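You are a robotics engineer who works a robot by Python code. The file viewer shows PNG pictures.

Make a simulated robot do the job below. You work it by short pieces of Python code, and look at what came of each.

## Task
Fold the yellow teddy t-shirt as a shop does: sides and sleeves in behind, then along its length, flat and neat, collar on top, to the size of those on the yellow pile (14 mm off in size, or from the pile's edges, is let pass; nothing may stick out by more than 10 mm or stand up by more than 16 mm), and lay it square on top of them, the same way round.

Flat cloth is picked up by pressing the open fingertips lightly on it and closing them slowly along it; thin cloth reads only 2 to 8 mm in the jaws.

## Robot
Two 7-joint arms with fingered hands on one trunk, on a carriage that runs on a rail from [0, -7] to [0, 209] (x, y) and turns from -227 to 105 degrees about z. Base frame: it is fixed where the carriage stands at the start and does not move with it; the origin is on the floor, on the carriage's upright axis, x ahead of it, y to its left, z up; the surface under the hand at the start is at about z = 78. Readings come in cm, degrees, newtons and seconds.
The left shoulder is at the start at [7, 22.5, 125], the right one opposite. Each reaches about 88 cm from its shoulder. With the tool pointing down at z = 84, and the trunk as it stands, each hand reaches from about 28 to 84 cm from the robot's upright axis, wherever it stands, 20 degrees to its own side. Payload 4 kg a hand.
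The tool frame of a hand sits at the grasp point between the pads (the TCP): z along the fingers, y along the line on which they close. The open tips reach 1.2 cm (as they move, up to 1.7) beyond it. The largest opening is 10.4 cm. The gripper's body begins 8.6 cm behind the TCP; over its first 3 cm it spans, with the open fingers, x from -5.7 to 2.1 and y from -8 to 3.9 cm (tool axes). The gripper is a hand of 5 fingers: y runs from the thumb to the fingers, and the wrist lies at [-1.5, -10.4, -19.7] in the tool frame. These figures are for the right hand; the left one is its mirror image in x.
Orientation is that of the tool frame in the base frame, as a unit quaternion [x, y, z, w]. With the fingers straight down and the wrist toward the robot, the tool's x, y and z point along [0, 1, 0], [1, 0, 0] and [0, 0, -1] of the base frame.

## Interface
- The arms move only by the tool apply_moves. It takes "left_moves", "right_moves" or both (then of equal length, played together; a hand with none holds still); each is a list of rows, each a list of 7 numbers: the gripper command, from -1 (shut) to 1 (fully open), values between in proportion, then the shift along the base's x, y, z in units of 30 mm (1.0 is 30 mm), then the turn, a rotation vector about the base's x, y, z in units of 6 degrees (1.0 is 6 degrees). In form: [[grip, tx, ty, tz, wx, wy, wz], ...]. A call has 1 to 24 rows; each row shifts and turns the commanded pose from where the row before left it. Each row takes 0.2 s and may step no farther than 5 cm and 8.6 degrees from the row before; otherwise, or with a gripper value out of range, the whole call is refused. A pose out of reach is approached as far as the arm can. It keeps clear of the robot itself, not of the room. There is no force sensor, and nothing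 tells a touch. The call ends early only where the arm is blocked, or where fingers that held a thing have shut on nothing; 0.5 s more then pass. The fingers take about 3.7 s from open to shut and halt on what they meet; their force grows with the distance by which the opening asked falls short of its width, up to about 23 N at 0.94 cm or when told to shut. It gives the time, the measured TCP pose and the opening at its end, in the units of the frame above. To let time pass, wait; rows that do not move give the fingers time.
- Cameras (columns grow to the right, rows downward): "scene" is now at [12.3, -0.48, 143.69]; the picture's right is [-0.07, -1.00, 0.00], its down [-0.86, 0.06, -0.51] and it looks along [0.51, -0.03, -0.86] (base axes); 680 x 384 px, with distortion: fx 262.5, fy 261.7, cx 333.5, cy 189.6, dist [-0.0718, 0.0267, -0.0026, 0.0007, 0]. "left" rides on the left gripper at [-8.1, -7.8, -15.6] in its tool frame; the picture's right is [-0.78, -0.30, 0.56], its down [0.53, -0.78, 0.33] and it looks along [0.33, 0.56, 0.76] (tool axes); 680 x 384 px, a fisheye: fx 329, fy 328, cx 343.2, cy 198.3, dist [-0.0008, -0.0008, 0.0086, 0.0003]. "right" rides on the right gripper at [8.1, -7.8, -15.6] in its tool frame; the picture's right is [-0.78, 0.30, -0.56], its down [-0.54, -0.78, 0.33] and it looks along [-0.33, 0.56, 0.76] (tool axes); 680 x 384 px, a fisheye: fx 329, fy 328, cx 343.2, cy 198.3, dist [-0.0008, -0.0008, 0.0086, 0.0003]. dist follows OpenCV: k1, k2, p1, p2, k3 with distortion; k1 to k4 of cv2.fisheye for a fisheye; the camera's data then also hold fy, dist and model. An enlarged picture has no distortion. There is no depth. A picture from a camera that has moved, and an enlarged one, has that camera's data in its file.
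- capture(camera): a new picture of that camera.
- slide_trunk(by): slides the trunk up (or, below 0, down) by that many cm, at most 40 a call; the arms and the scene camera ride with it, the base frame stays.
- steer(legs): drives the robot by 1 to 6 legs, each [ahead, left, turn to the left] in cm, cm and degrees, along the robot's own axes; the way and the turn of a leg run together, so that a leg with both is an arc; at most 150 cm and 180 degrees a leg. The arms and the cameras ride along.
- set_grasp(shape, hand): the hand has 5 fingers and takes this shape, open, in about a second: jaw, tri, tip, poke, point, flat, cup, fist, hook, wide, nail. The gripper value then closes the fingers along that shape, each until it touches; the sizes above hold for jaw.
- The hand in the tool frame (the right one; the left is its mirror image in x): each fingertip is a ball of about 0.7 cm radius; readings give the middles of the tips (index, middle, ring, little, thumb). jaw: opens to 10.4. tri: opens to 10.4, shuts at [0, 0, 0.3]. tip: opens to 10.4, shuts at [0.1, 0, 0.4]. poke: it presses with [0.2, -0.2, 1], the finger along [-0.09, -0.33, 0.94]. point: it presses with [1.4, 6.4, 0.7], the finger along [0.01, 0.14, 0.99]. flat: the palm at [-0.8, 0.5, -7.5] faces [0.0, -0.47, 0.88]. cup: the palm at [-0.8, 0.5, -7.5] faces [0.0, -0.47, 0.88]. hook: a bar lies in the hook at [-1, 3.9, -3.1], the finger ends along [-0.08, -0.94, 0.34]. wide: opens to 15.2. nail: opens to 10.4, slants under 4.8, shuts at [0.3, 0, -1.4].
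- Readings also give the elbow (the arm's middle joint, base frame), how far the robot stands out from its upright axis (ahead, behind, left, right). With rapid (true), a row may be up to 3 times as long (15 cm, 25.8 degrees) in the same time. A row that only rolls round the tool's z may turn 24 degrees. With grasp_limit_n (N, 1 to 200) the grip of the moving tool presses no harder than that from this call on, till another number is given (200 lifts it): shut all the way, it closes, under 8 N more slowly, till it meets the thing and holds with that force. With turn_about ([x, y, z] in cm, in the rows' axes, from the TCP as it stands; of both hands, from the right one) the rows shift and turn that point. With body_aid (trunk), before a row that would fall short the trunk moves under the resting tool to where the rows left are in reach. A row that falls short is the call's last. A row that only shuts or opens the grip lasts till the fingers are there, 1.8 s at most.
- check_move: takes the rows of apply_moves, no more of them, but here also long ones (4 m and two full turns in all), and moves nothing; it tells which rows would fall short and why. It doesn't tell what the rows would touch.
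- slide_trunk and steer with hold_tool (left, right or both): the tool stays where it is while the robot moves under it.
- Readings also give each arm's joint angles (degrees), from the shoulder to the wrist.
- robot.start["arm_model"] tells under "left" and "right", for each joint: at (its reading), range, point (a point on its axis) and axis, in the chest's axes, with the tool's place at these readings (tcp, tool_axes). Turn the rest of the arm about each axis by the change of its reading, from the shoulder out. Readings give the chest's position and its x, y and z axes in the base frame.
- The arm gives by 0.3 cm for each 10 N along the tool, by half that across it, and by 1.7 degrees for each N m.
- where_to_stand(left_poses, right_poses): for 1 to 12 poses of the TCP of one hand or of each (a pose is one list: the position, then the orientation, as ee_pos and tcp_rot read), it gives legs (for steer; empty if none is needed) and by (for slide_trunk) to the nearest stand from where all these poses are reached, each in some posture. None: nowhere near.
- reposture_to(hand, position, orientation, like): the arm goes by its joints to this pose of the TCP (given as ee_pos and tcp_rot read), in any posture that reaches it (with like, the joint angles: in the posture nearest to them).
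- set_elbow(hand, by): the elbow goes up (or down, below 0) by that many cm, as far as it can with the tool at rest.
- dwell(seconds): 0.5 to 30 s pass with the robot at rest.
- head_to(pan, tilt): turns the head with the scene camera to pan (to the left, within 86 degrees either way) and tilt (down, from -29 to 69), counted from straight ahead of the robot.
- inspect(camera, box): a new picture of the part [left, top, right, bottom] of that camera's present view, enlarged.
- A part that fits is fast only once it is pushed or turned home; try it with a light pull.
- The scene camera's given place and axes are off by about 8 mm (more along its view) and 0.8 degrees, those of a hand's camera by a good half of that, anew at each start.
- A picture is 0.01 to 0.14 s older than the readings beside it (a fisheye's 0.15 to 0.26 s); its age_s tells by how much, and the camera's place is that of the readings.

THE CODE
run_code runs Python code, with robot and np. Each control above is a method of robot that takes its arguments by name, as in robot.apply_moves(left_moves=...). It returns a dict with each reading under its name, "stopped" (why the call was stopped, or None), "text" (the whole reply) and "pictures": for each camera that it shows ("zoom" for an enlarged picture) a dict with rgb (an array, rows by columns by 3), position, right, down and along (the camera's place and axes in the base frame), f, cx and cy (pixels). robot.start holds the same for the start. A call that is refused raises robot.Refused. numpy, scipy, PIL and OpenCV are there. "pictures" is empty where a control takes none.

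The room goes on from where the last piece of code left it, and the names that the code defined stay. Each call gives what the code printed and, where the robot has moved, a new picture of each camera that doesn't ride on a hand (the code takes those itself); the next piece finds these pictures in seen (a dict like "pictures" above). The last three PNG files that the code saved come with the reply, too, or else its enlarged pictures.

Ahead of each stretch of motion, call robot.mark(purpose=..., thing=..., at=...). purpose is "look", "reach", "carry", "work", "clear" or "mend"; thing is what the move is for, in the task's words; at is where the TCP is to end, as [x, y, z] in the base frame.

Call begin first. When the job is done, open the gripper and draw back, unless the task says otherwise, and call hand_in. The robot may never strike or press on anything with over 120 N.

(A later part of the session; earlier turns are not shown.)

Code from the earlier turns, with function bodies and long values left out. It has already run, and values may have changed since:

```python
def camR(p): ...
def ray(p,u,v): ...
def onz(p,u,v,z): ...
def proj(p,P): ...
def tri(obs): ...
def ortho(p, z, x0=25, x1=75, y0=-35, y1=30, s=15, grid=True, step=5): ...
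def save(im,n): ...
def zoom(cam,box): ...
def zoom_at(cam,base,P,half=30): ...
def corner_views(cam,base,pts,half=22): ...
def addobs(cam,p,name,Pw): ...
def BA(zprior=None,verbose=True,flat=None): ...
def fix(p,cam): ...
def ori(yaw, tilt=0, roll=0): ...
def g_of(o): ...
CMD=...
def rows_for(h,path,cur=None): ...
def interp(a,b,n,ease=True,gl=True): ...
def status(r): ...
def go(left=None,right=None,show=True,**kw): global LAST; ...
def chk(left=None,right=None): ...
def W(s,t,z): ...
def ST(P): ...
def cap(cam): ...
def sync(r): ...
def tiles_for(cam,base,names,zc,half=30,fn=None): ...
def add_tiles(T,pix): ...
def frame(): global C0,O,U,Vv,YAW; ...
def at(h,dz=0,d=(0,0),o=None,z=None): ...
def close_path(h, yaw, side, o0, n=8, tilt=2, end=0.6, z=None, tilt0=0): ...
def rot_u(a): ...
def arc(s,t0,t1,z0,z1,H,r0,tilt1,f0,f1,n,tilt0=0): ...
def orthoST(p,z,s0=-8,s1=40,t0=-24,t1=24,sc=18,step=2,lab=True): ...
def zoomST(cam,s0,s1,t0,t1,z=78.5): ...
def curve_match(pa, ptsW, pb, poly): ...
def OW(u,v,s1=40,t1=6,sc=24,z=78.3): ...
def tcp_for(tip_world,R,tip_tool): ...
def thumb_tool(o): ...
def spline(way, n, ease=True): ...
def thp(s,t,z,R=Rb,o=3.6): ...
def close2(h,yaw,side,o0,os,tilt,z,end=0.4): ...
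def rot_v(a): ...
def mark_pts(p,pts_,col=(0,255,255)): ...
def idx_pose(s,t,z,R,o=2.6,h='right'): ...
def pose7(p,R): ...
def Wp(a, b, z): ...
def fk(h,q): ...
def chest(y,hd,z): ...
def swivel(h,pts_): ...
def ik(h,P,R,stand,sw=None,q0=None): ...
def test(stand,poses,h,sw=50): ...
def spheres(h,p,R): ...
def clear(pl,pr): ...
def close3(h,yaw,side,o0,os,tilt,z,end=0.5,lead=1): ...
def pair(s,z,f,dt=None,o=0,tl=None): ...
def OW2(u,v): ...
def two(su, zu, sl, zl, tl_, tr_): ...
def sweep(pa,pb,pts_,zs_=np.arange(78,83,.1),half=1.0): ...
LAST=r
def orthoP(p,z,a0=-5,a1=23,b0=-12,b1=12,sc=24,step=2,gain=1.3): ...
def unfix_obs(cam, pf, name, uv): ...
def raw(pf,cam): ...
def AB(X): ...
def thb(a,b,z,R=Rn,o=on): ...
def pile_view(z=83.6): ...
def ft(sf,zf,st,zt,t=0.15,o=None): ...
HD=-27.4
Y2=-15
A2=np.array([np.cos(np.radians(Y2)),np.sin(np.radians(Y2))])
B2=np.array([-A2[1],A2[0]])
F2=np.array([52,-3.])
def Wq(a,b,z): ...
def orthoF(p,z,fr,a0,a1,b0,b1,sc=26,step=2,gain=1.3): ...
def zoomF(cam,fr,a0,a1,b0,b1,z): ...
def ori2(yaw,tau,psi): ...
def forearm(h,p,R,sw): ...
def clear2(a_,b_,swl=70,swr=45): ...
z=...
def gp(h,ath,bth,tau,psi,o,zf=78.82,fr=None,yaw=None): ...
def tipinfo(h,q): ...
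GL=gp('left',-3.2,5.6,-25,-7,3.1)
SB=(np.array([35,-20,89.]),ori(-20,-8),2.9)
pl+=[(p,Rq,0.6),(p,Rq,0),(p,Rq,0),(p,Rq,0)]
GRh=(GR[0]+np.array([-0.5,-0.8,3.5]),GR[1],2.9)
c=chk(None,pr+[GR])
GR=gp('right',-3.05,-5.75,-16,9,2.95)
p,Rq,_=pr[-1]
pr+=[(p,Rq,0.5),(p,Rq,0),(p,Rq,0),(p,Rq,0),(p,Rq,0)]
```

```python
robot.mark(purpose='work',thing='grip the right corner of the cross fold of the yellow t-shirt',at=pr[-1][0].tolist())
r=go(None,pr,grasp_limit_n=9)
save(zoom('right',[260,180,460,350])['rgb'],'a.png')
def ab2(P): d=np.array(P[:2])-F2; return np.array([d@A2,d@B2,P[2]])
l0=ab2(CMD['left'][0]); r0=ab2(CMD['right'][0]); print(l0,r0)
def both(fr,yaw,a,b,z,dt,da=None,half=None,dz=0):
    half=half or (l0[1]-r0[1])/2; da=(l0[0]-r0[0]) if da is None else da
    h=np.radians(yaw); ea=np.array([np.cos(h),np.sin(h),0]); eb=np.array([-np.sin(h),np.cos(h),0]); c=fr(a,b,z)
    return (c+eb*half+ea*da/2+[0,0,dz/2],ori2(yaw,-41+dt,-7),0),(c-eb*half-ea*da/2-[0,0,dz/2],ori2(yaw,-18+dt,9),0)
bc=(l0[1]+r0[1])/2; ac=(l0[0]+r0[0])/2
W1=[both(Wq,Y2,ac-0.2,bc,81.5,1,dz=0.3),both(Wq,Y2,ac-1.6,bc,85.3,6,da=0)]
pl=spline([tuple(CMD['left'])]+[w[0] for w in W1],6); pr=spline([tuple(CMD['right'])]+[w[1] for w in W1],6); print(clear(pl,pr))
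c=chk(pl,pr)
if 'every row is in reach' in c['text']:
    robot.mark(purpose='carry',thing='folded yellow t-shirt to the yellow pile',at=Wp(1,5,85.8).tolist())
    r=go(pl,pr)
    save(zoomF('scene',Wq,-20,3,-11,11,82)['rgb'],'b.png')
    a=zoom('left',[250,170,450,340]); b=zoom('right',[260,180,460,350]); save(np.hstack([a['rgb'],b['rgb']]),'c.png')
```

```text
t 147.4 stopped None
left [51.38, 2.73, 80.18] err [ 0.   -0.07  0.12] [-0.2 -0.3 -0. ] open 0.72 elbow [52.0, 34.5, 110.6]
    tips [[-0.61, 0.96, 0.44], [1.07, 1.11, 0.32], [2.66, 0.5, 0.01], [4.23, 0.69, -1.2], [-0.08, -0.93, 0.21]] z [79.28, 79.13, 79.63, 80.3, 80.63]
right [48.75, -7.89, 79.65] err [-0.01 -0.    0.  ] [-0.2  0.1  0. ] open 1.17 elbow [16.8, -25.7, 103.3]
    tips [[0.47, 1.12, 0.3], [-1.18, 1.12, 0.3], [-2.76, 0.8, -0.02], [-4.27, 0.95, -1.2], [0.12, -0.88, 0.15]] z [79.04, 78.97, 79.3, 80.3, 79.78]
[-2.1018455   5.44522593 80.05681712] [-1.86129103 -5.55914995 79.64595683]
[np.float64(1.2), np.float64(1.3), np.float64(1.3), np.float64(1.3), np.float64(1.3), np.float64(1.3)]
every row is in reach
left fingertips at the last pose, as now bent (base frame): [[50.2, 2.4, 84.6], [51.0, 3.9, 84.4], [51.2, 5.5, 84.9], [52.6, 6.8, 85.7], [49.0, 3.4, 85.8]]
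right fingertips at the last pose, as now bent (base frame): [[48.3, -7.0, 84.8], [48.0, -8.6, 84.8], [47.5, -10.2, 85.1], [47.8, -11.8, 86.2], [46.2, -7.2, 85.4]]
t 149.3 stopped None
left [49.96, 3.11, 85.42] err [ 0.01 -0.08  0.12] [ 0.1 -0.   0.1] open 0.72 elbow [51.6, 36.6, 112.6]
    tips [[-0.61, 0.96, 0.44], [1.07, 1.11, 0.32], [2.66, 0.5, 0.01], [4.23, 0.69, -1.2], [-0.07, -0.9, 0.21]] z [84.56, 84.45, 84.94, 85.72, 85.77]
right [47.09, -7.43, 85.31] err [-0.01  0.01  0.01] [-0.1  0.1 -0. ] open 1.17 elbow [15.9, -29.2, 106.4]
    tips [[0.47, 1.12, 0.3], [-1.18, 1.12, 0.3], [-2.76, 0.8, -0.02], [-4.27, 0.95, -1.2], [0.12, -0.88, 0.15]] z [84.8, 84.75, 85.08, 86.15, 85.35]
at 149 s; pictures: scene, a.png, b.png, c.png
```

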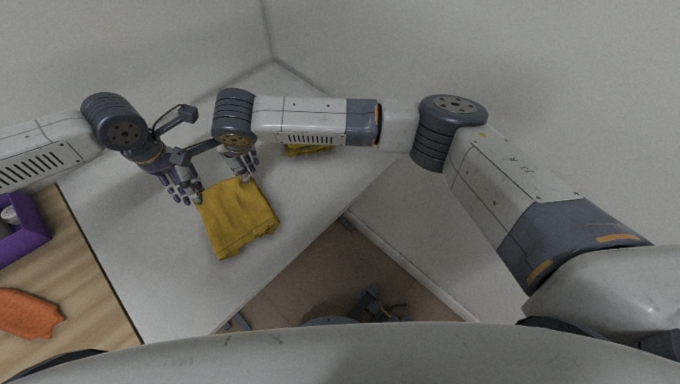

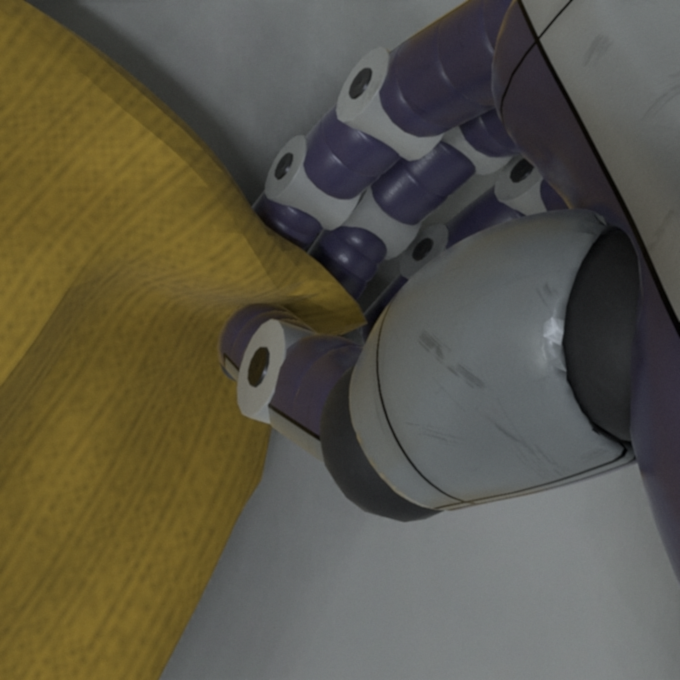

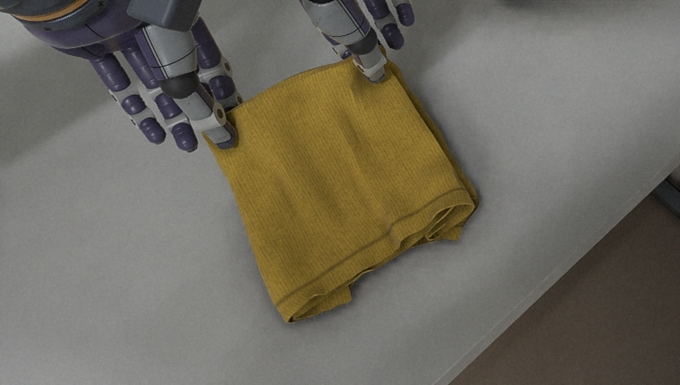

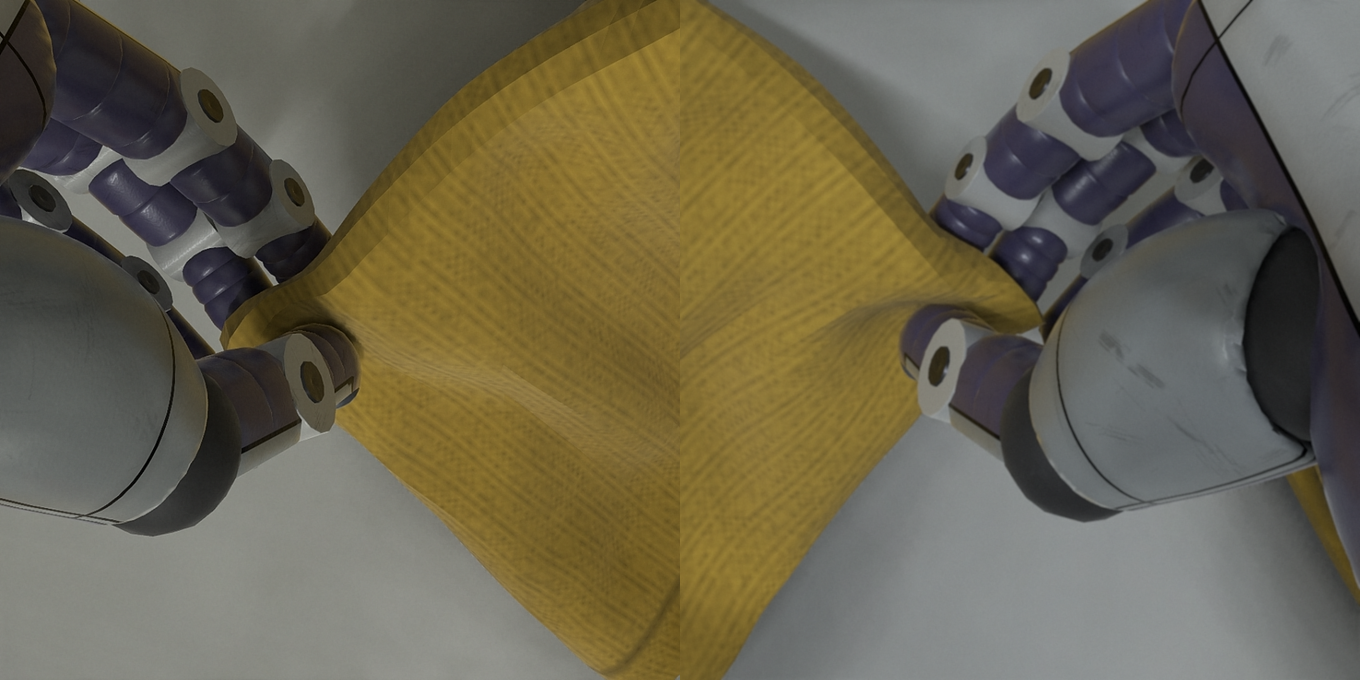

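```python
print(swivel('right',fk('right',LAST['right_joint angles'])[2]),swivel('left',fk('left',LAST['left_joint angles'])[2]))
def Wm(a,b,z): return np.array([a,b,z],float)
WP=[both(Wq,Y2,-5.3,bc,90,13,da=0),both(Wq,Y2,-5.8,bc,94.5,20,da=0),both(Wq,Y2,-5,-0.5,98.5,25,da=0),both(Wm,-21,53,-18,101.8,27,da=0),both(Wp,HD,18.5,0.2,101.8,28,da=0),both(Wp,HD,14,0,96.5,38,da=0),both(Wp,HD,9,0,93,48,da=0),both(Wp,HD,5,-0.2,89,56,da=0),both(Wp,HD,1.3,-0.35,86,62,da=0),both(Wp,HD,-3,-0.35,86.5,58,da=0)]
for w in WP:
    print([ik('right',w[1][0],w[1][1],(11.5,-42,117),sw)[2].round(0).tolist() for sw in(45,65,85)], round(min(c_[1]-rad for c_,rad in spheres('right',w[1][0],w[1][1])),1))
```

```text
75.03017025443224 91.62225594264491
[[13.0, -25.0, 97.0], [14.0, -30.0, 104.0], [16.0, -32.0, 112.0]] -13.5
[[13.0, -26.0, 98.0], [14.0, -31.0, 105.0], [15.0, -33.0, 113.0]] -12.8
[[14.0, -26.0, 99.0], [14.0, -31.0, 106.0], [15.0, -34.0, 115.0]] -13.3
[[12.0, -31.0, 103.0], [11.0, -36.0, 109.0], [10.0, -37.0, 116.0]] -28.9
[[16.0, -31.0, 110.0], [15.0, -33.0, 114.0], [14.0, -34.0, 117.0]] -46.2
[[9.0, -34.0, 101.0], [8.0, -37.0, 106.0], [8.0, -39.0, 113.0]] -43.8
[[2.0, -33.0, 95.0], [2.0, -38.0, 102.0], [3.0, -40.0, 109.0]] -41.1
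[[-3.0, -32.0, 92.0], [-3.0, -37.0, 98.0], [-1.0, -41.0, 105.0]] -39.2
[[-8.0, -30.0, 90.0], [-6.0, -36.0, 96.0], [-3.0, -40.0, 102.0]] -37.3
[[-10.0, -34.0, 93.0], [-9.0, -37.0, 96.0], [-5.0, -41.0, 103.0]] -35.4
at 149 s; pictures: none, as the robot has not moved
```

```python
WP=[both(Wq,Y2,-5.3,bc,90,13,da=0),both(Wq,Y2,-5.8,bc,94.5,20,da=0),both(Wq,Y2-1,-4.5,-1.5,98.5,25,da=0),both(Wm,-21,53.5,-17,100.8,27,da=0),both(Wp,HD,18.5,0.1,100.8,28,da=0)]
pl=spline([tuple(CMD['left'])]+[w[0] for w in WP],30); pr=spline([tuple(CMD['right'])]+[w[1] for w in WP],30); print(min(clear(pl,pr)))
c=chk(pl[1::2],pr[1::2])
if 'every row is in reach' in c['text']:
    r=go(pl[:13],pr[:13]); print(r['left_joint angles'],r['right_joint angles'])
    save(zoom('scene',[130,100,330,280])['rgb'],'a.png'); save(np.vstack([cap('left')['rgb'],cap('right')['rgb']]),'b.png')
```

```text
1.2
every row is in reach
left fingertips at the last pose, as now bent (base frame): [[64.5, -31.9, 100.3], [65.7, -30.6, 100.3], [66.1, -29.0, 100.7], [67.4, -27.9, 101.8], [63.4, -30.5, 100.9]]
right fingertips at the last pose, as now bent (base frame): [[60.5, -40.6, 100.7], [59.9, -42.1, 100.8], [59.0, -43.4, 101.0], [58.5, -44.9, 102.3], [58.4, -40.3, 100.6]]
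t 152.5 stopped None
left [50.94, -2.34, 100.0] err [-0.01  0.    0.1 ] [-0.   0.   0.1] open 0.54 elbow [53.1, 32.9, 117.0]
    tips [[-0.61, 1.02, 0.41], [1.14, 1.13, 0.36], [2.67, 0.38, 0.05], [4.31, 0.61, -1.19], [-0.18, -0.78, 0.2]] z [99.36, 99.32, 99.76, 100.85, 100.02]
right [47.44, -12.4, 99.88] err [-0.01  0.07  0.06] [-0.1 -0.1  0. ] open 1.17 elbow [12.9, -34.5, 112.4]
    tips [[0.57, 1.23, 0.36], [-1.11, 1.22, 0.25], [-2.76, 0.8, -0.02], [-4.27, 0.95, -1.2], [0.11, -0.87, 0.11]] z [99.68, 99.82, 100.07, 101.3, 99.65]
[88.6, 60.7, -79.5, 122.4, 73.3, -92.0, 77.9] [81.5, 9.0, -79.7, 102.8, 44.7, -78.0, 59.4]
at 154 s; pictures: scene, a.png, b.png
```

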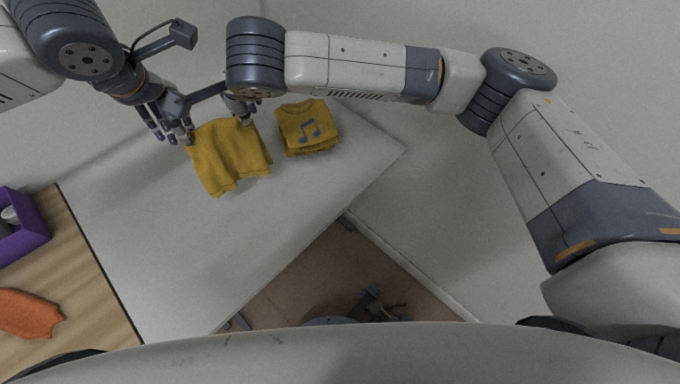

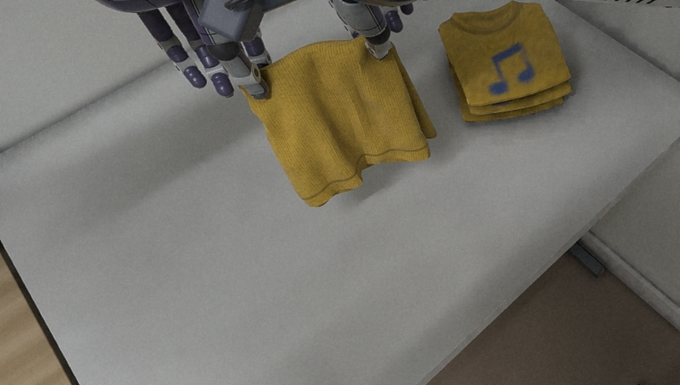

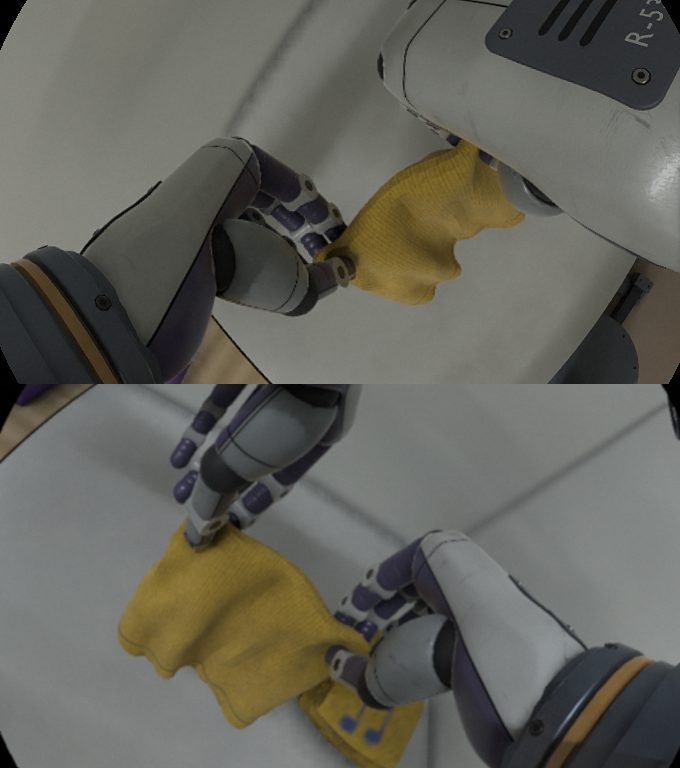

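```python
r=robot.set_elbow(hand='right',by=-11); LAST=r; status(r)
HF=5.72
WP=[both(Wm,-22,55,-21,100.8,27,da=0,half=HF),both(Wp,HD,18.5,0.1,100.8,28,da=0,half=HF)]
pl=spline([tuple(CMD['left'])]+[w[0] for w in WP],18); pr=spline([tuple(CMD['right'])]+[w[1] for w in WP],18); print(min(clear(pl,pr)))
c=chk(pl,pr)
if 'every row is in reach' in c['text']:
    r=go(pl,pr); print(r['left_joint angles'],r['right_joint angles'])
    hs=fix(zoom('scene',[235,10,385,165]),'scene'); save(hs['rgb'],'a.png'); Lc=fix(cap('left'),'left'); Rc_=fix(cap('right'),'right'); save(np.vstack([Lc['rgb'],Rc_['rgb']]),'b.png')
```

```text
t 155.0 stopped None
left [50.94, -2.38, 99.97] err [-0.01 -0.04  0.07] [-0.   0.   0.1] open 0.54 elbow [53.1, 32.9, 117.0]
    tips [[-0.61, 1.02, 0.41], [1.14, 1.13, 0.36], [2.67, 0.38, 0.05], [4.31, 0.61, -1.19], [-0.18, -0.78, 0.2]] z [99.33, 99.29, 99.73, 100.82, 99.99]
right [47.43, -12.43, 99.82] err [-0.02  0.04 -0.  ] [0. 0. 0.] open 1.17 elbow [13.3, -29.2, 101.6]
    tips [[0.57, 1.23, 0.36], [-1.11, 1.22, 0.25], [-2.76, 0.8, -0.02], [-4.27, 0.95, -1.2], [0.11, -0.87, 0.11]] z [99.61, 99.76, 100.0, 101.22, 99.59]
1.2
every row is in reach
left fingertips at the last pose, as now bent (base frame): [[64.7, -31.8, 100.3], [65.7, -30.4, 100.2], [66.1, -28.8, 100.7], [67.4, -27.7, 101.8], [63.5, -30.4, 100.9]]
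right fingertips at the last pose, as now bent (base frame): [[60.4, -40.8, 100.6], [59.9, -42.3, 100.8], [58.9, -43.6, 101.0], [58.4, -45.1, 102.3], [58.4, -40.5, 100.6]]
t 159.6 stopped None
left [64.33, -30.8, 100.85] err [-0.03 -0.1   0.05] [-0.3  0.   0.1] open 0.54 elbow [47.3, 3.09, 118.5]
    tips [[-0.61, 1.02, 0.41], [1.14, 1.13, 0.36], [2.67, 0.38, 0.05], [4.31, 0.61, -1.19], [-0.18, -0.78, 0.2]] z [100.24, 100.21, 100.63, 101.74, 100.83]
right [59.06, -40.84, 100.84] err [-0.04  0.02  0.04] [-0.3 -0.   0.2] open 0.96 elbow [15.4, -31.3, 110.0]
    tips [[0.58, 1.21, 0.41], [-1.11, 1.18, 0.38], [-2.76, 0.8, -0.02], [-4.25, 0.89, -1.25], [-0.06, -0.81, 0.09]] z [100.63, 100.71, 101.09, 102.36, 100.61]
[92.0, 7.8, -80.3, 34.7, 70.4, -76.4, 35.6] [75.9, 1.2, -48.0, 46.8, 39.8, -61.5, 10.1]
at 161 s; pictures: scene, a.png, b.png
```

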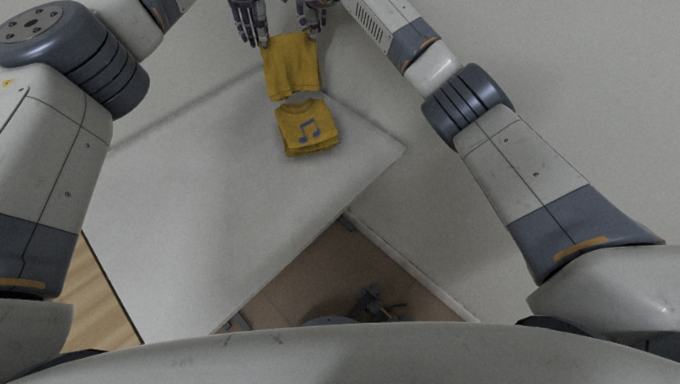

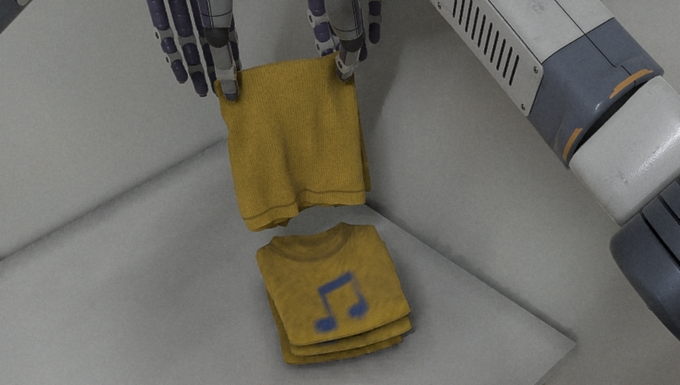

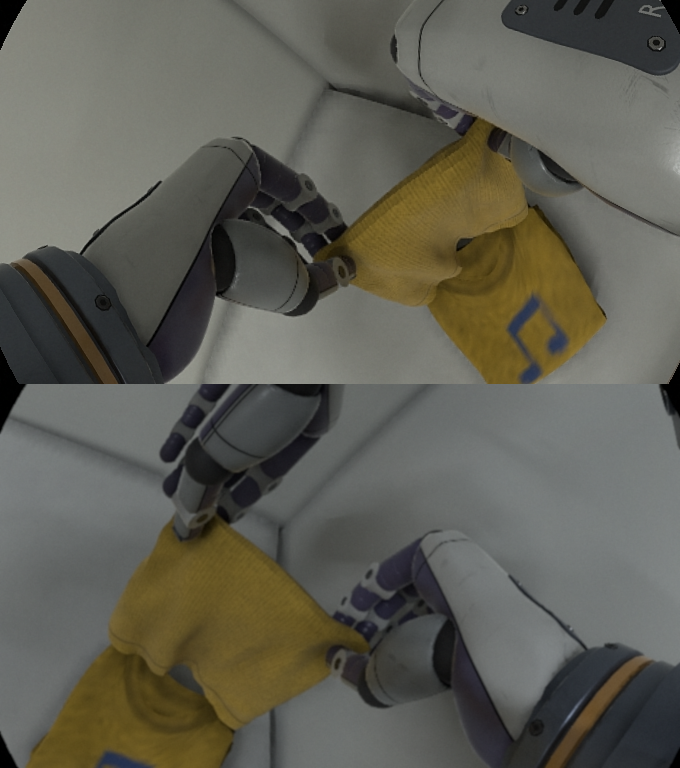

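```python
hs=fix(zoom('scene',[255,70,335,120]),'scene'); hr=fix(zoom('right',[90,200,290,370]),'right'); hl=fix(zoom('left',[390,170,560,330]),'left')
save(hs['rgb'],'a.png'); save(np.hstack([hl['rgb'],hr['rgb']]),'b.png')
```

```text
at 161 s; pictures: a.png, b.png
```

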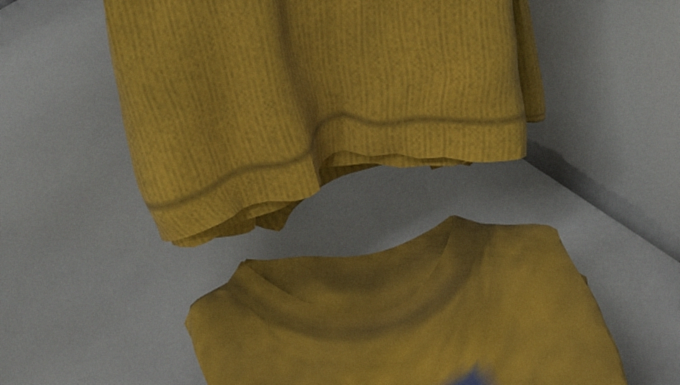

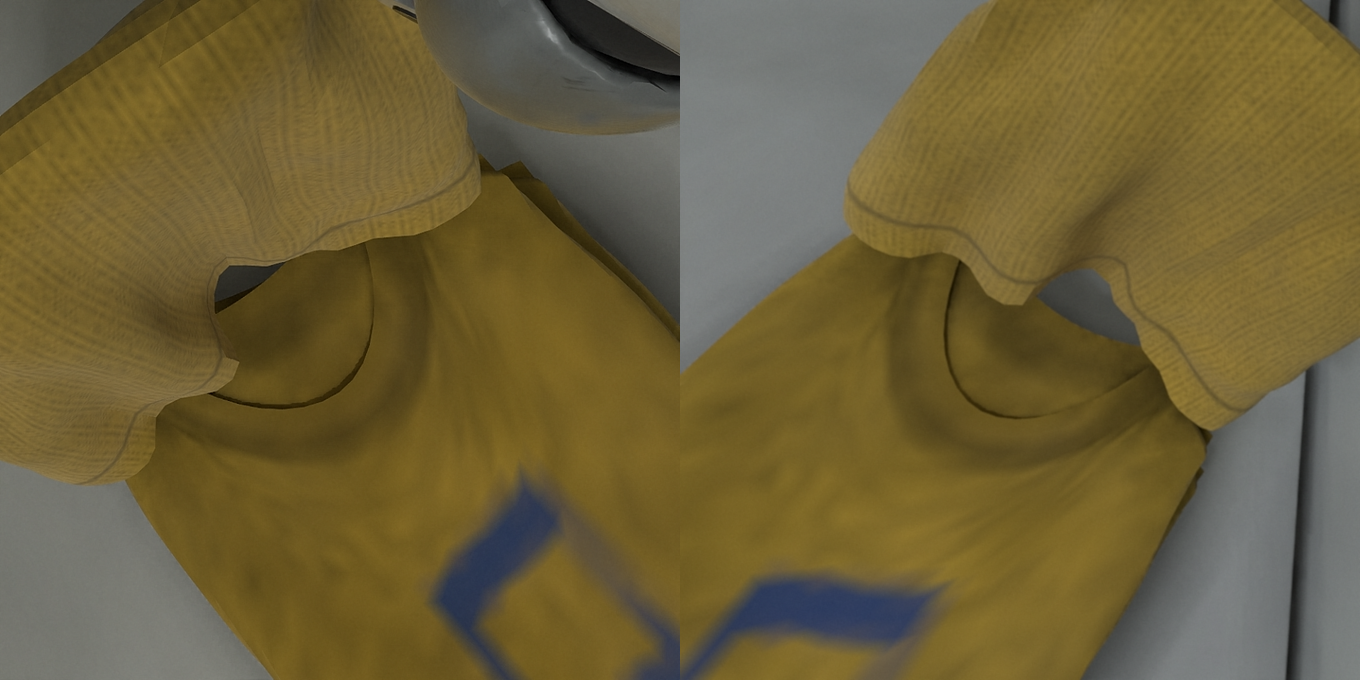

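```python
for n,o in (('hem mid',[(hs,320,192),(hl,238,364),(hr,342,305)]),('hem R',[(hs,525,157),(hl,479,192),(hr,532,430)]),('hem L',[(hs,162,240),(hr,166,222)]),('pile fr',[(hs,556,228),(hl,500,173),(hr,522,432)])):
    X,e=tri(o); print(n,AB(X).round(2),X[2].round(2),np.round(e,2))
for n,uv in(('shoulder R',(545,121)),('tip L',(278,230)),('tip R',(436,169))):
    print(n,[(AB(onz(hs,*uv,z_)).round(1).tolist(),z_) for z_ in(85,85.7,86.5,87.3)])
save(orthoP(fix(zoom('scene',[262,88,358,164]),'scene'),83.2,sc=24),'a.png')
```

```text
hem mid [14.29  1.6 ] 87.7 [0.   0.01 0.01]
hem R [14.66 -6.19] 87.21 [0.15 0.06 0.1 ]
hem L [13.64  7.32] 87.32 [0.32 0.32]
pile fr [15.22 -7.32] 83.23 [0.3  0.29 0.54]
shoulder R [([19.4, -8.4], 85), ([18.5, -8.2], 85.7), ([17.4, -7.9], 86.5), ([16.4, -7.6], 87.3)]
tip L [([16.0, 3.2], 85), ([15.1, 3.3], 85.7), ([14.2, 3.4], 86.5), ([13.2, 3.5], 87.3)]
tip R [([17.8, -3.5], 85), ([16.9, -3.3], 85.7), ([15.9, -3.1], 86.5), ([14.9, -2.9], 87.3)]
at 161 s; pictures: a.png
```

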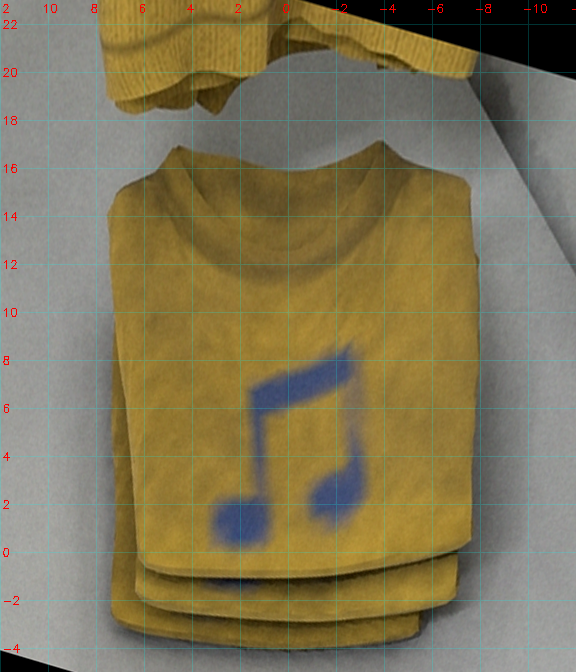

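```python
WP=[both(Wp,HD,19.8,0.15,100.6,40,da=0,half=HF),both(Wp,HD,20.5,0.2,99.8,50,da=0,half=HF)]
pl=spline([tuple(CMD['left'])]+[w[0] for w in WP],7); pr=spline([tuple(CMD['right'])]+[w[1] for w in WP],7); print(min(clear(pl,pr)),round(min(c_[1]-rad for c_,rad in spheres('right',pr[-1][0],pr[-1][1])),1))
c=chk(pl,pr)
if 'every row is in reach' in c['text']:
    r=go(pl,pr)
    hs=fix(zoom('scene',[255,60,345,130]),'scene'); hr=fix(cap('right'),'right'); hl=fix(cap('left'),'left')
    save(hs['rgb'],'a.png'); save(np.vstack([hl['rgb'],hr['rgb']]),'b.png')
```

```text
1.6 -46.7
every row is in reach
left fingertips at the last pose, as now bent (base frame): [[66.6, -32.7, 99.6], [67.6, -31.4, 99.7], [67.9, -29.6, 100.0], [68.8, -28.4, 101.2], [65.4, -31.3, 99.6]]
right fingertips at the last pose, as now bent (base frame): [[62.2, -41.6, 100.1], [61.6, -43.2, 100.2], [60.5, -44.4, 100.4], [59.5, -45.7, 101.6], [60.2, -41.6, 99.3]]
t 163.7 stopped None
left [66.08, -31.68, 99.86] err [-0.08 -0.09  0.06] [-0.1  0.6  0.1] open 0.57 elbow [50.7, 8.5, 117.4]
    tips [[-0.61, 1.02, 0.41], [1.14, 1.13, 0.36], [2.67, 0.38, 0.05], [4.31, 0.61, -1.19], [-0.18, -0.78, 0.2]] z [99.6, 99.69, 99.9, 101.18, 99.54]
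right [60.85, -41.72, 99.88] err [-0.04  0.02  0.08] [-0.1 -0.   0.1] open 0.99 elbow [11.6, -32.4, 103.7]
    tips [[0.58, 1.21, 0.41], [-1.11, 1.18, 0.38], [-2.76, 0.8, -0.02], [-4.25, 0.89, -1.25], [-0.06, -0.81, 0.09]] z [100.12, 100.27, 100.55, 101.77, 99.38]
at 164 s; pictures: scene, a.png, b.png
```

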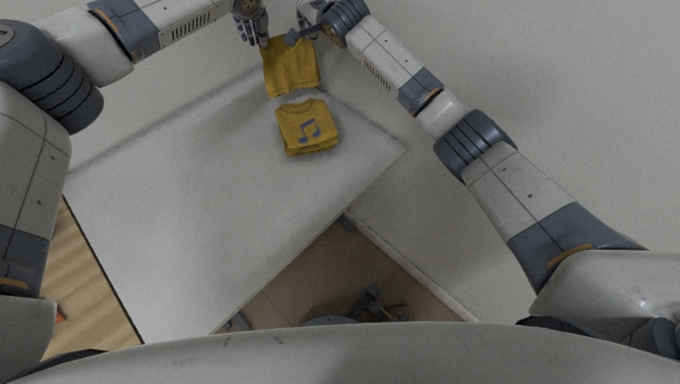

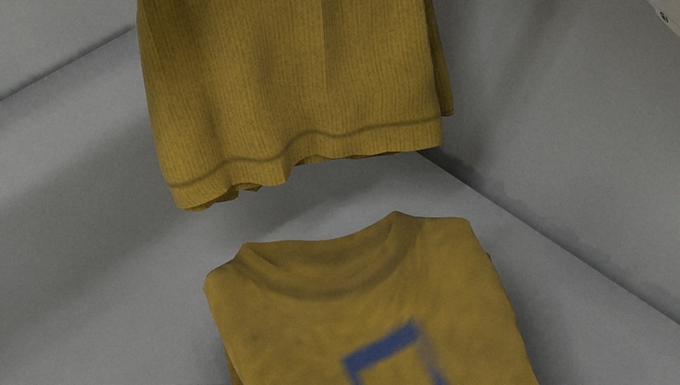

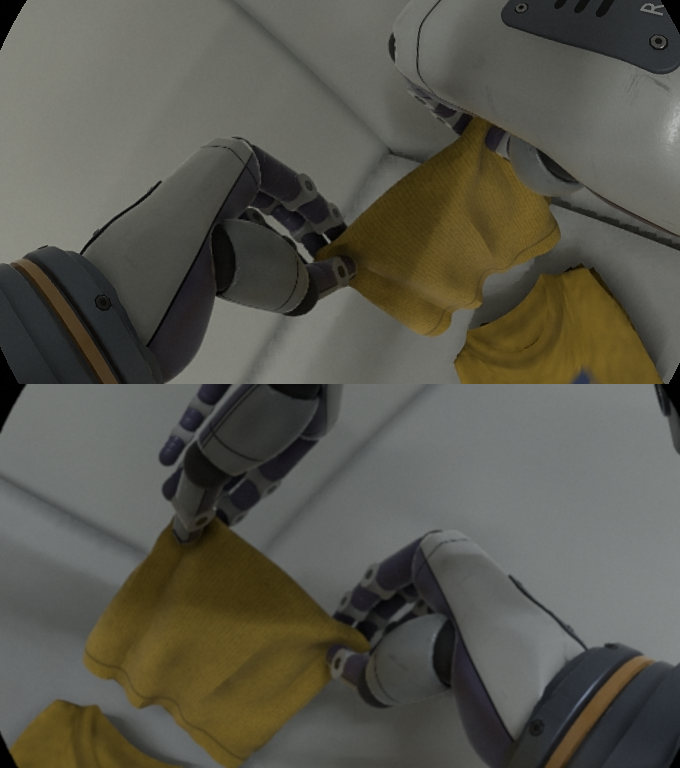

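```python
for n,o in (('hem mid',[(hs,284,183),(hl,481,303),(hr,139,323)]),('hem R',[(hs,441,146),(hl,560,238),(hr,233,385)]),('hem L',[(hs,178,208),(hr,85,281)])):
    X,e=tri(o); print(n,AB(X).round(2),X[2].round(2),np.round(e,2))
def bline(a): return -0.35+(a-2)*0.028
WP=[both(Wp,HD,a,bline(a),z,dt,da=0,half=HF) for a,z,dt in((19.6,97.3,51),(17,96.2,53),(13.2,95.5,55),(9.9,94.2,57))]
pl=spline([tuple(CMD['left'])]+[w[0] for w in WP],14); pr=spline([tuple(CMD['right'])]+[w[1] for w in WP],14)
c=chk(pl,pr)
```

```text
hem mid [17.63  1.93] 85.97 [0.03 0.05 0.07]
hem R [18.04 -6.85] 86.09 [0.09 0.04 0.08]
hem L [17.72  7.49] 85.38 [0.27 0.27]
every row is in reach
left fingertips at the last pose, as now bent (base frame): [[57.2, -27.9, 94.1], [58.2, -26.6, 94.2], [58.5, -24.8, 94.5], [59.2, -23.4, 95.7], [56.0, -26.5, 93.9]]
right fingertips at the last pose, as now bent (base frame): [[52.8, -36.7, 94.6], [52.2, -38.3, 94.8], [51.0, -39.6, 94.9], [49.9, -40.7, 96.1], [50.9, -36.7, 93.7]]
at 164 s; pictures: scene
```

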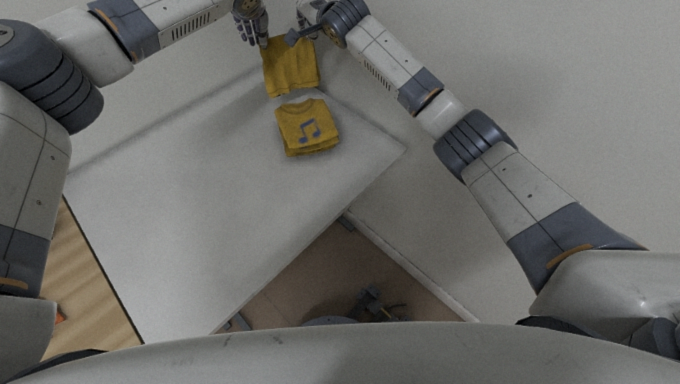

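```python
WP=[both(Wp,HD,a,bline(a),z,dt,da=0,half=HF) for a,z,dt in((20.4,97.5,52),(19.6,96.1,53),(16.8,95.7,55),(13.2,95.1,57),(9.9,93.9,58))]
pl=spline([tuple(CMD['left'])]+[w[0] for w in WP],14); pr=spline([tuple(CMD['right'])]+[w[1] for w in WP],14)
c=chk(pl,pr)
if 'every row is in reach' in c['text']:
    r=go(pl,pr)
    hs=fix(zoom('scene',[245,60,365,170]),'scene'); hr=fix(cap('right'),'right'); hl=fix(cap('left'),'left')
    save(hs['rgb'],'a.png'); save(np.vstack([hl['rgb'],hr['rgb']]),'b.png')
```

```text
every row is in reach
left fingertips at the last pose, as now bent (base frame): [[57.2, -27.9, 93.9], [58.2, -26.5, 94.0], [58.5, -24.8, 94.2], [59.2, -23.4, 95.5], [56.0, -26.5, 93.6]]
right fingertips at the last pose, as now bent (base frame): [[52.7, -36.7, 94.4], [52.1, -38.3, 94.5], [51.0, -39.5, 94.7], [49.8, -40.7, 95.8], [50.9, -36.7, 93.4]]
t 167.2 stopped None
left [56.65, -26.78, 93.98] err [-0.08 -0.05  0.08] [0.  0.2 0.3] open 0.57 elbow [52.6, 13.5, 113.6]
    tips [[-0.61, 1.02, 0.41], [1.14, 1.13, 0.36], [2.67, 0.38, 0.05], [4.31, 0.61, -1.19], [-0.18, -0.78, 0.2]] z [93.86, 94.0, 94.13, 95.44, 93.56]
right [51.37, -36.91, 93.99] err [-0.09 -0.02  0.09] [-0.1  0.3  0.1] open 0.99 elbow [1.2, -31.6, 93.4]
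    tips [[0.58, 1.21, 0.41], [-1.11, 1.18, 0.38], [-2.76, 0.8, -0.02], [-4.25, 0.89, -1.25], [-0.06, -0.81, 0.09]] z [94.38, 94.56, 94.8, 95.95, 93.42]
at 169 s; pictures: scene, a.png, b.png
```

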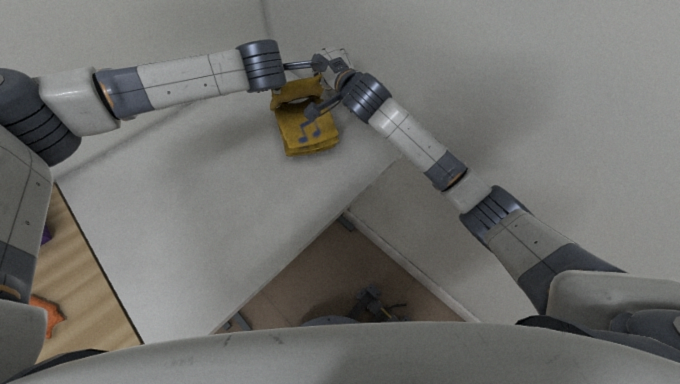

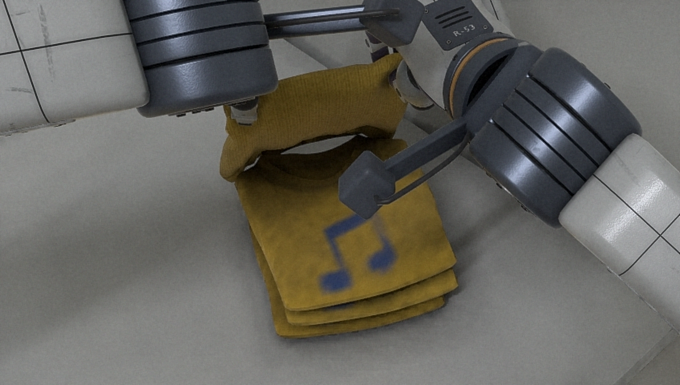

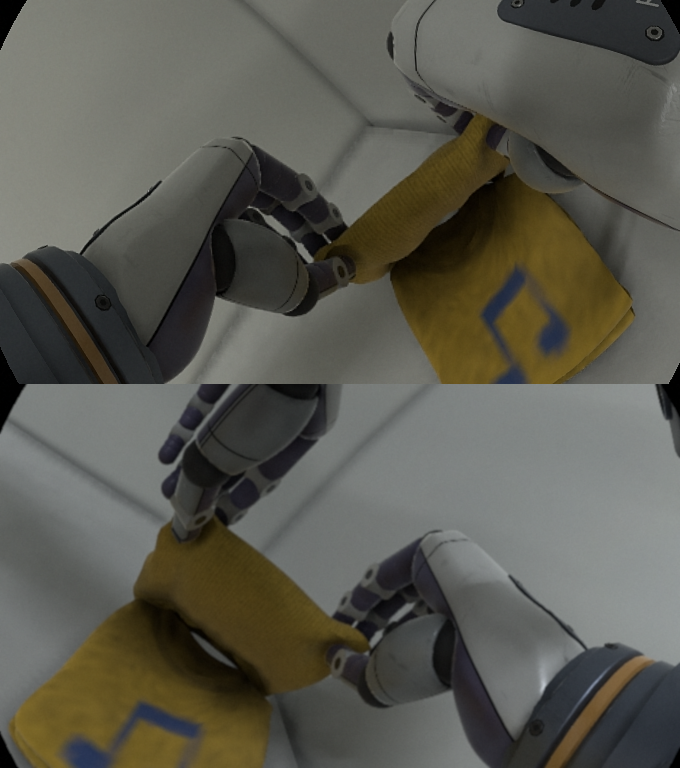

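```python
import inspect as _i
print(status())
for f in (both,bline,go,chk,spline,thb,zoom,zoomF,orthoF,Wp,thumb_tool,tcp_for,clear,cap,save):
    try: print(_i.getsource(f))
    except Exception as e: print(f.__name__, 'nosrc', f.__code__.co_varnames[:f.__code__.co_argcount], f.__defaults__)
z=zoom('scene',[242,68,378,184])
save(z['rgb'],'z1.png')
pl_=cap('left'); pr_=cap('right')
save(pl_['rgb'],'l.png'); save(pr_['rgb'],'r.png')
```

```text
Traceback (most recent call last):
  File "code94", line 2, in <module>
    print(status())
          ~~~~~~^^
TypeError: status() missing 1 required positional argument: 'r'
at 169 s; pictures: none, as the robot has not moved
```

```python
z=zoom('scene',[232,58,388,194])
print(type(z))
def rgb(p): return p['rgb'] if isinstance(p,dict) else p
save(rgb(z),'z1.png')
pl_=cap('left'); pr_=cap('right')
save(rgb(pl_),'l.png'); save(rgb(pr_),'r.png')
for a in (9.9,7,4.3,2.4,2.0): print(a,bline(a))
print(HD,HF)
```

```text
<class 'dict'>
9.9 -0.12879999999999997
7 -0.20999999999999996
4.3 -0.28559999999999997
2.4 -0.3388
2.0 -0.35
-27.4 5.72
at 173 s; pictures: z1.png, l.png, r.png
```

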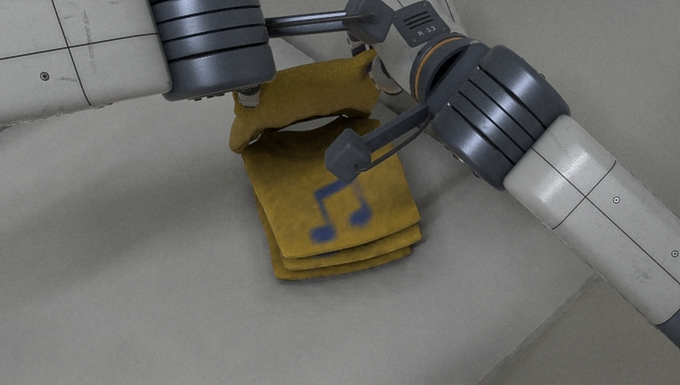

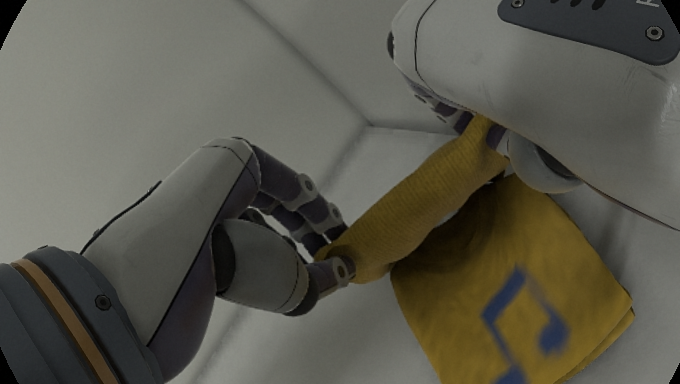

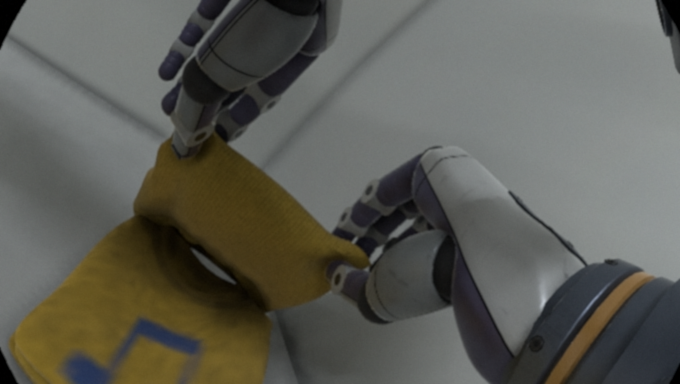

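```python
WP=[both(Wp,HD,a,bline(a),z,dt,da=0,half=HF) for a,z,dt in((7,92.5,60),(4.6,90.2,61),(3.0,87.4,63))]
pl=spline([tuple(CMD['left'])]+[w[0] for w in WP],10)
pr=spline([tuple(CMD['right'])]+[w[1] for w in WP],10)
print(chk(pl,pr))
for l,r in zip(pl,pr):
    print(np.round(AB(l[0]),2),np.round(l[0][2],2),np.round(AB(r[0]),2),np.round(r[0][2],2),round(float(clear(l,r)) if np.isscalar(clear(l,r)) else clear(l,r)[0],2))
l,r=WP[-1]
for nm,p,key in(('L',l,'left_fingertips'),('R',r,'right_fingertips')):
    for t in LAST[key]:
        X=p[0]+p[1].apply(t); print(nm,np.round(AB(X),2),round(X[2],2))
```

```text
every row is in reach
left fingertips at the last pose, as now bent (base frame): [[51.1, -24.7, 87.5], [52.1, -23.4, 87.6], [52.3, -21.6, 87.8], [53.0, -20.2, 89.0], [49.9, -23.3, 87.0]]
right fingertips at the last pose, as now bent (base frame): [[46.6, -33.5, 88.0], [46.0, -35.1, 88.1], [44.8, -36.4, 88.3], [43.6, -37.5, 89.4], [44.8, -33.6, 86.8]]
{'stopped': None, 'text': 'every row is in reach\nleft fingertips at the last pose, as now bent (base frame): [[51.1, -24.7, 87.5], [52.1, -23.4, 87.6], [52.3, -21.6, 87.8], [53.0, -20.2, 89.0], [49.9, -23.3, 87.0]]\nright fingertips at the last pose, as now bent (base frame): [[46.6, -33.5, 88.0], [46.0, -35.1, 88.1], [44.8, -36.4, 88.3], [43.6, -37.5, 89.4], [44.8, -33.6, 86.8]]', 'every row is in reach': '', 'left fingertips at the last pose, as now bent (base frame)': [[51.1, -24.7, 87.5], [52.1, -23.4, 87.6], [52.3, -21.6, 87.8], [53.0, -20.2, 89.0], [49.9, -23.3, 87.0]], 'right fingertips at the last pose, as now bent (base frame)': [[46.6, -33.5, 88.0], [46.0, -35.1, 88.1], [44.8, -36.4, 88.3], [43.6, -37.5, 89.4], [44.8, -33.6, 86.8]], 'pictures': {}}
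Traceback (most recent call last):
  File "code97", line 6, in <module>
    print(np.round(AB(l[0]),2),np.round(l[0][2],2),np.round(AB(r[0]),2),np.round(r[0][2],2),round(float(clear(l,r)) if np.isscalar(clear(l,r)) else clear(l,r)[0],2))
                                                                                                                                   ~~~~~^^^^^
  File "code44", line 9, in clear
    A_=spheres('left',a_[0],a_[1]);B_=spheres('right',b_[0],b_[1])
  File "code44", line 5, in spheres
    return [(np.array(p)+R.apply([m*c[0],c[1],c[2]]),rad) for c,rad in S]
                         ^^^^^^^
AttributeError: 'numpy.float64' object has no attribute 'apply'
at 177 s; pictures: scene
```

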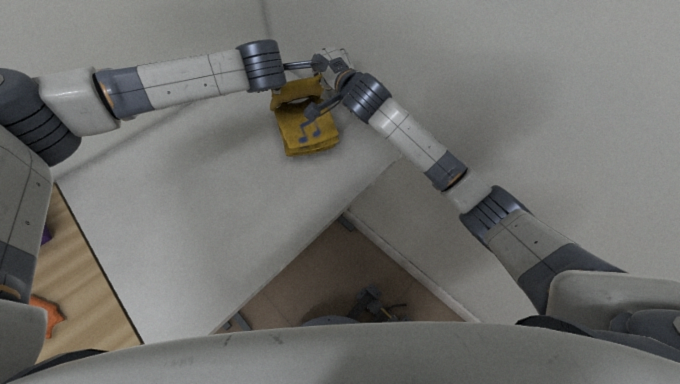

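```python
print(clear(pl,pr))
for l,r in zip(pl,pr):
    print(np.round(AB(l[0]),2),np.round(l[0][2],2),np.round(AB(r[0]),2),np.round(r[0][2],2),l[2],r[2])
l,r=WP[-1]
for nm,p,key in(('L',l,'left_fingertips'),('R',r,'right_fingertips')):
    for t in LAST[key]:
        X=p[0]+p[1].apply(t); print(nm,np.round(AB(X),2),round(X[2],2))
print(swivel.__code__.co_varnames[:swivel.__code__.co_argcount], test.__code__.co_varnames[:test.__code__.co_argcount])
```

```text
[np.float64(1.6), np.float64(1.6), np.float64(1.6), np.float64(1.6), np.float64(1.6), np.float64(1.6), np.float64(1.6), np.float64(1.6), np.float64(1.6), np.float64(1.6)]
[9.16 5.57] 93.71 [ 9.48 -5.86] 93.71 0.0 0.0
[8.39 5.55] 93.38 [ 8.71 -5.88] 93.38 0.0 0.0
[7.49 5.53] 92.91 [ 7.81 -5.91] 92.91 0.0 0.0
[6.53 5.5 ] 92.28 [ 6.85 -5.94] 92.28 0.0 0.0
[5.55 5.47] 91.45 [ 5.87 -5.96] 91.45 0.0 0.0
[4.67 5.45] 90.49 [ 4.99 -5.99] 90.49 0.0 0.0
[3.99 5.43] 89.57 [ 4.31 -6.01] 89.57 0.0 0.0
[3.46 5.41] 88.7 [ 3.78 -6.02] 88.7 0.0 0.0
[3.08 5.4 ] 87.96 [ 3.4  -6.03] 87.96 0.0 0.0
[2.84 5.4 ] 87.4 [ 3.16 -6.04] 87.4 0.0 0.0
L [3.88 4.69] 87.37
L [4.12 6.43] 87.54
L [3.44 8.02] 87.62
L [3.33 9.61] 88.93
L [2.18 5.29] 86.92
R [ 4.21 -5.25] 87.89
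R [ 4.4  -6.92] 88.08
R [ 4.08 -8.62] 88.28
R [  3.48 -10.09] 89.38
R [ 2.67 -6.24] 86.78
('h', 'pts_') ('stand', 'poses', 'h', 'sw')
at 177 s; pictures: none, as the robot has not moved
```

```python
robot.mark(purpose="carry",thing="folded yellow teddy t-shirt onto the yellow pile",at=[float(v) for v in WP[-1][1][0]])
r=go(pl,pr)
z=zoom('scene',[247,73,373,179]); save(z['rgb'],'z1.png')
pl_=cap('left'); pr_=cap('right')
save(pl_['rgb'],'l.png'); save(pr_['rgb'],'r.png')
```

```text
t 180.0 stopped None
left [50.53, -23.69, 87.49] err [-0.07 -0.13  0.09] [0.1 0.4 0.2] open 0.57 elbow [52.0, 13.7, 109.8]
    tips [[-0.61, 1.02, 0.41], [1.14, 1.13, 0.36], [2.67, 0.38, 0.05], [4.31, 0.61, -1.19], [-0.18, -0.78, 0.2]] z [87.45, 87.62, 87.7, 89.01, 87.01]
right [45.3, -33.78, 87.45] err [-0.04 -0.07  0.05] [0.  0.3 0.1] open 0.99 elbow [-6.2, -27.1, 88.0]
    tips [[0.58, 1.21, 0.41], [-1.11, 1.18, 0.38], [-2.76, 0.8, -0.02], [-4.25, 0.89, -1.25], [-0.06, -0.81, 0.09]] z [87.93, 88.12, 88.33, 89.43, 86.83]
at 182 s; pictures: scene, z1.png, l.png, r.png
```

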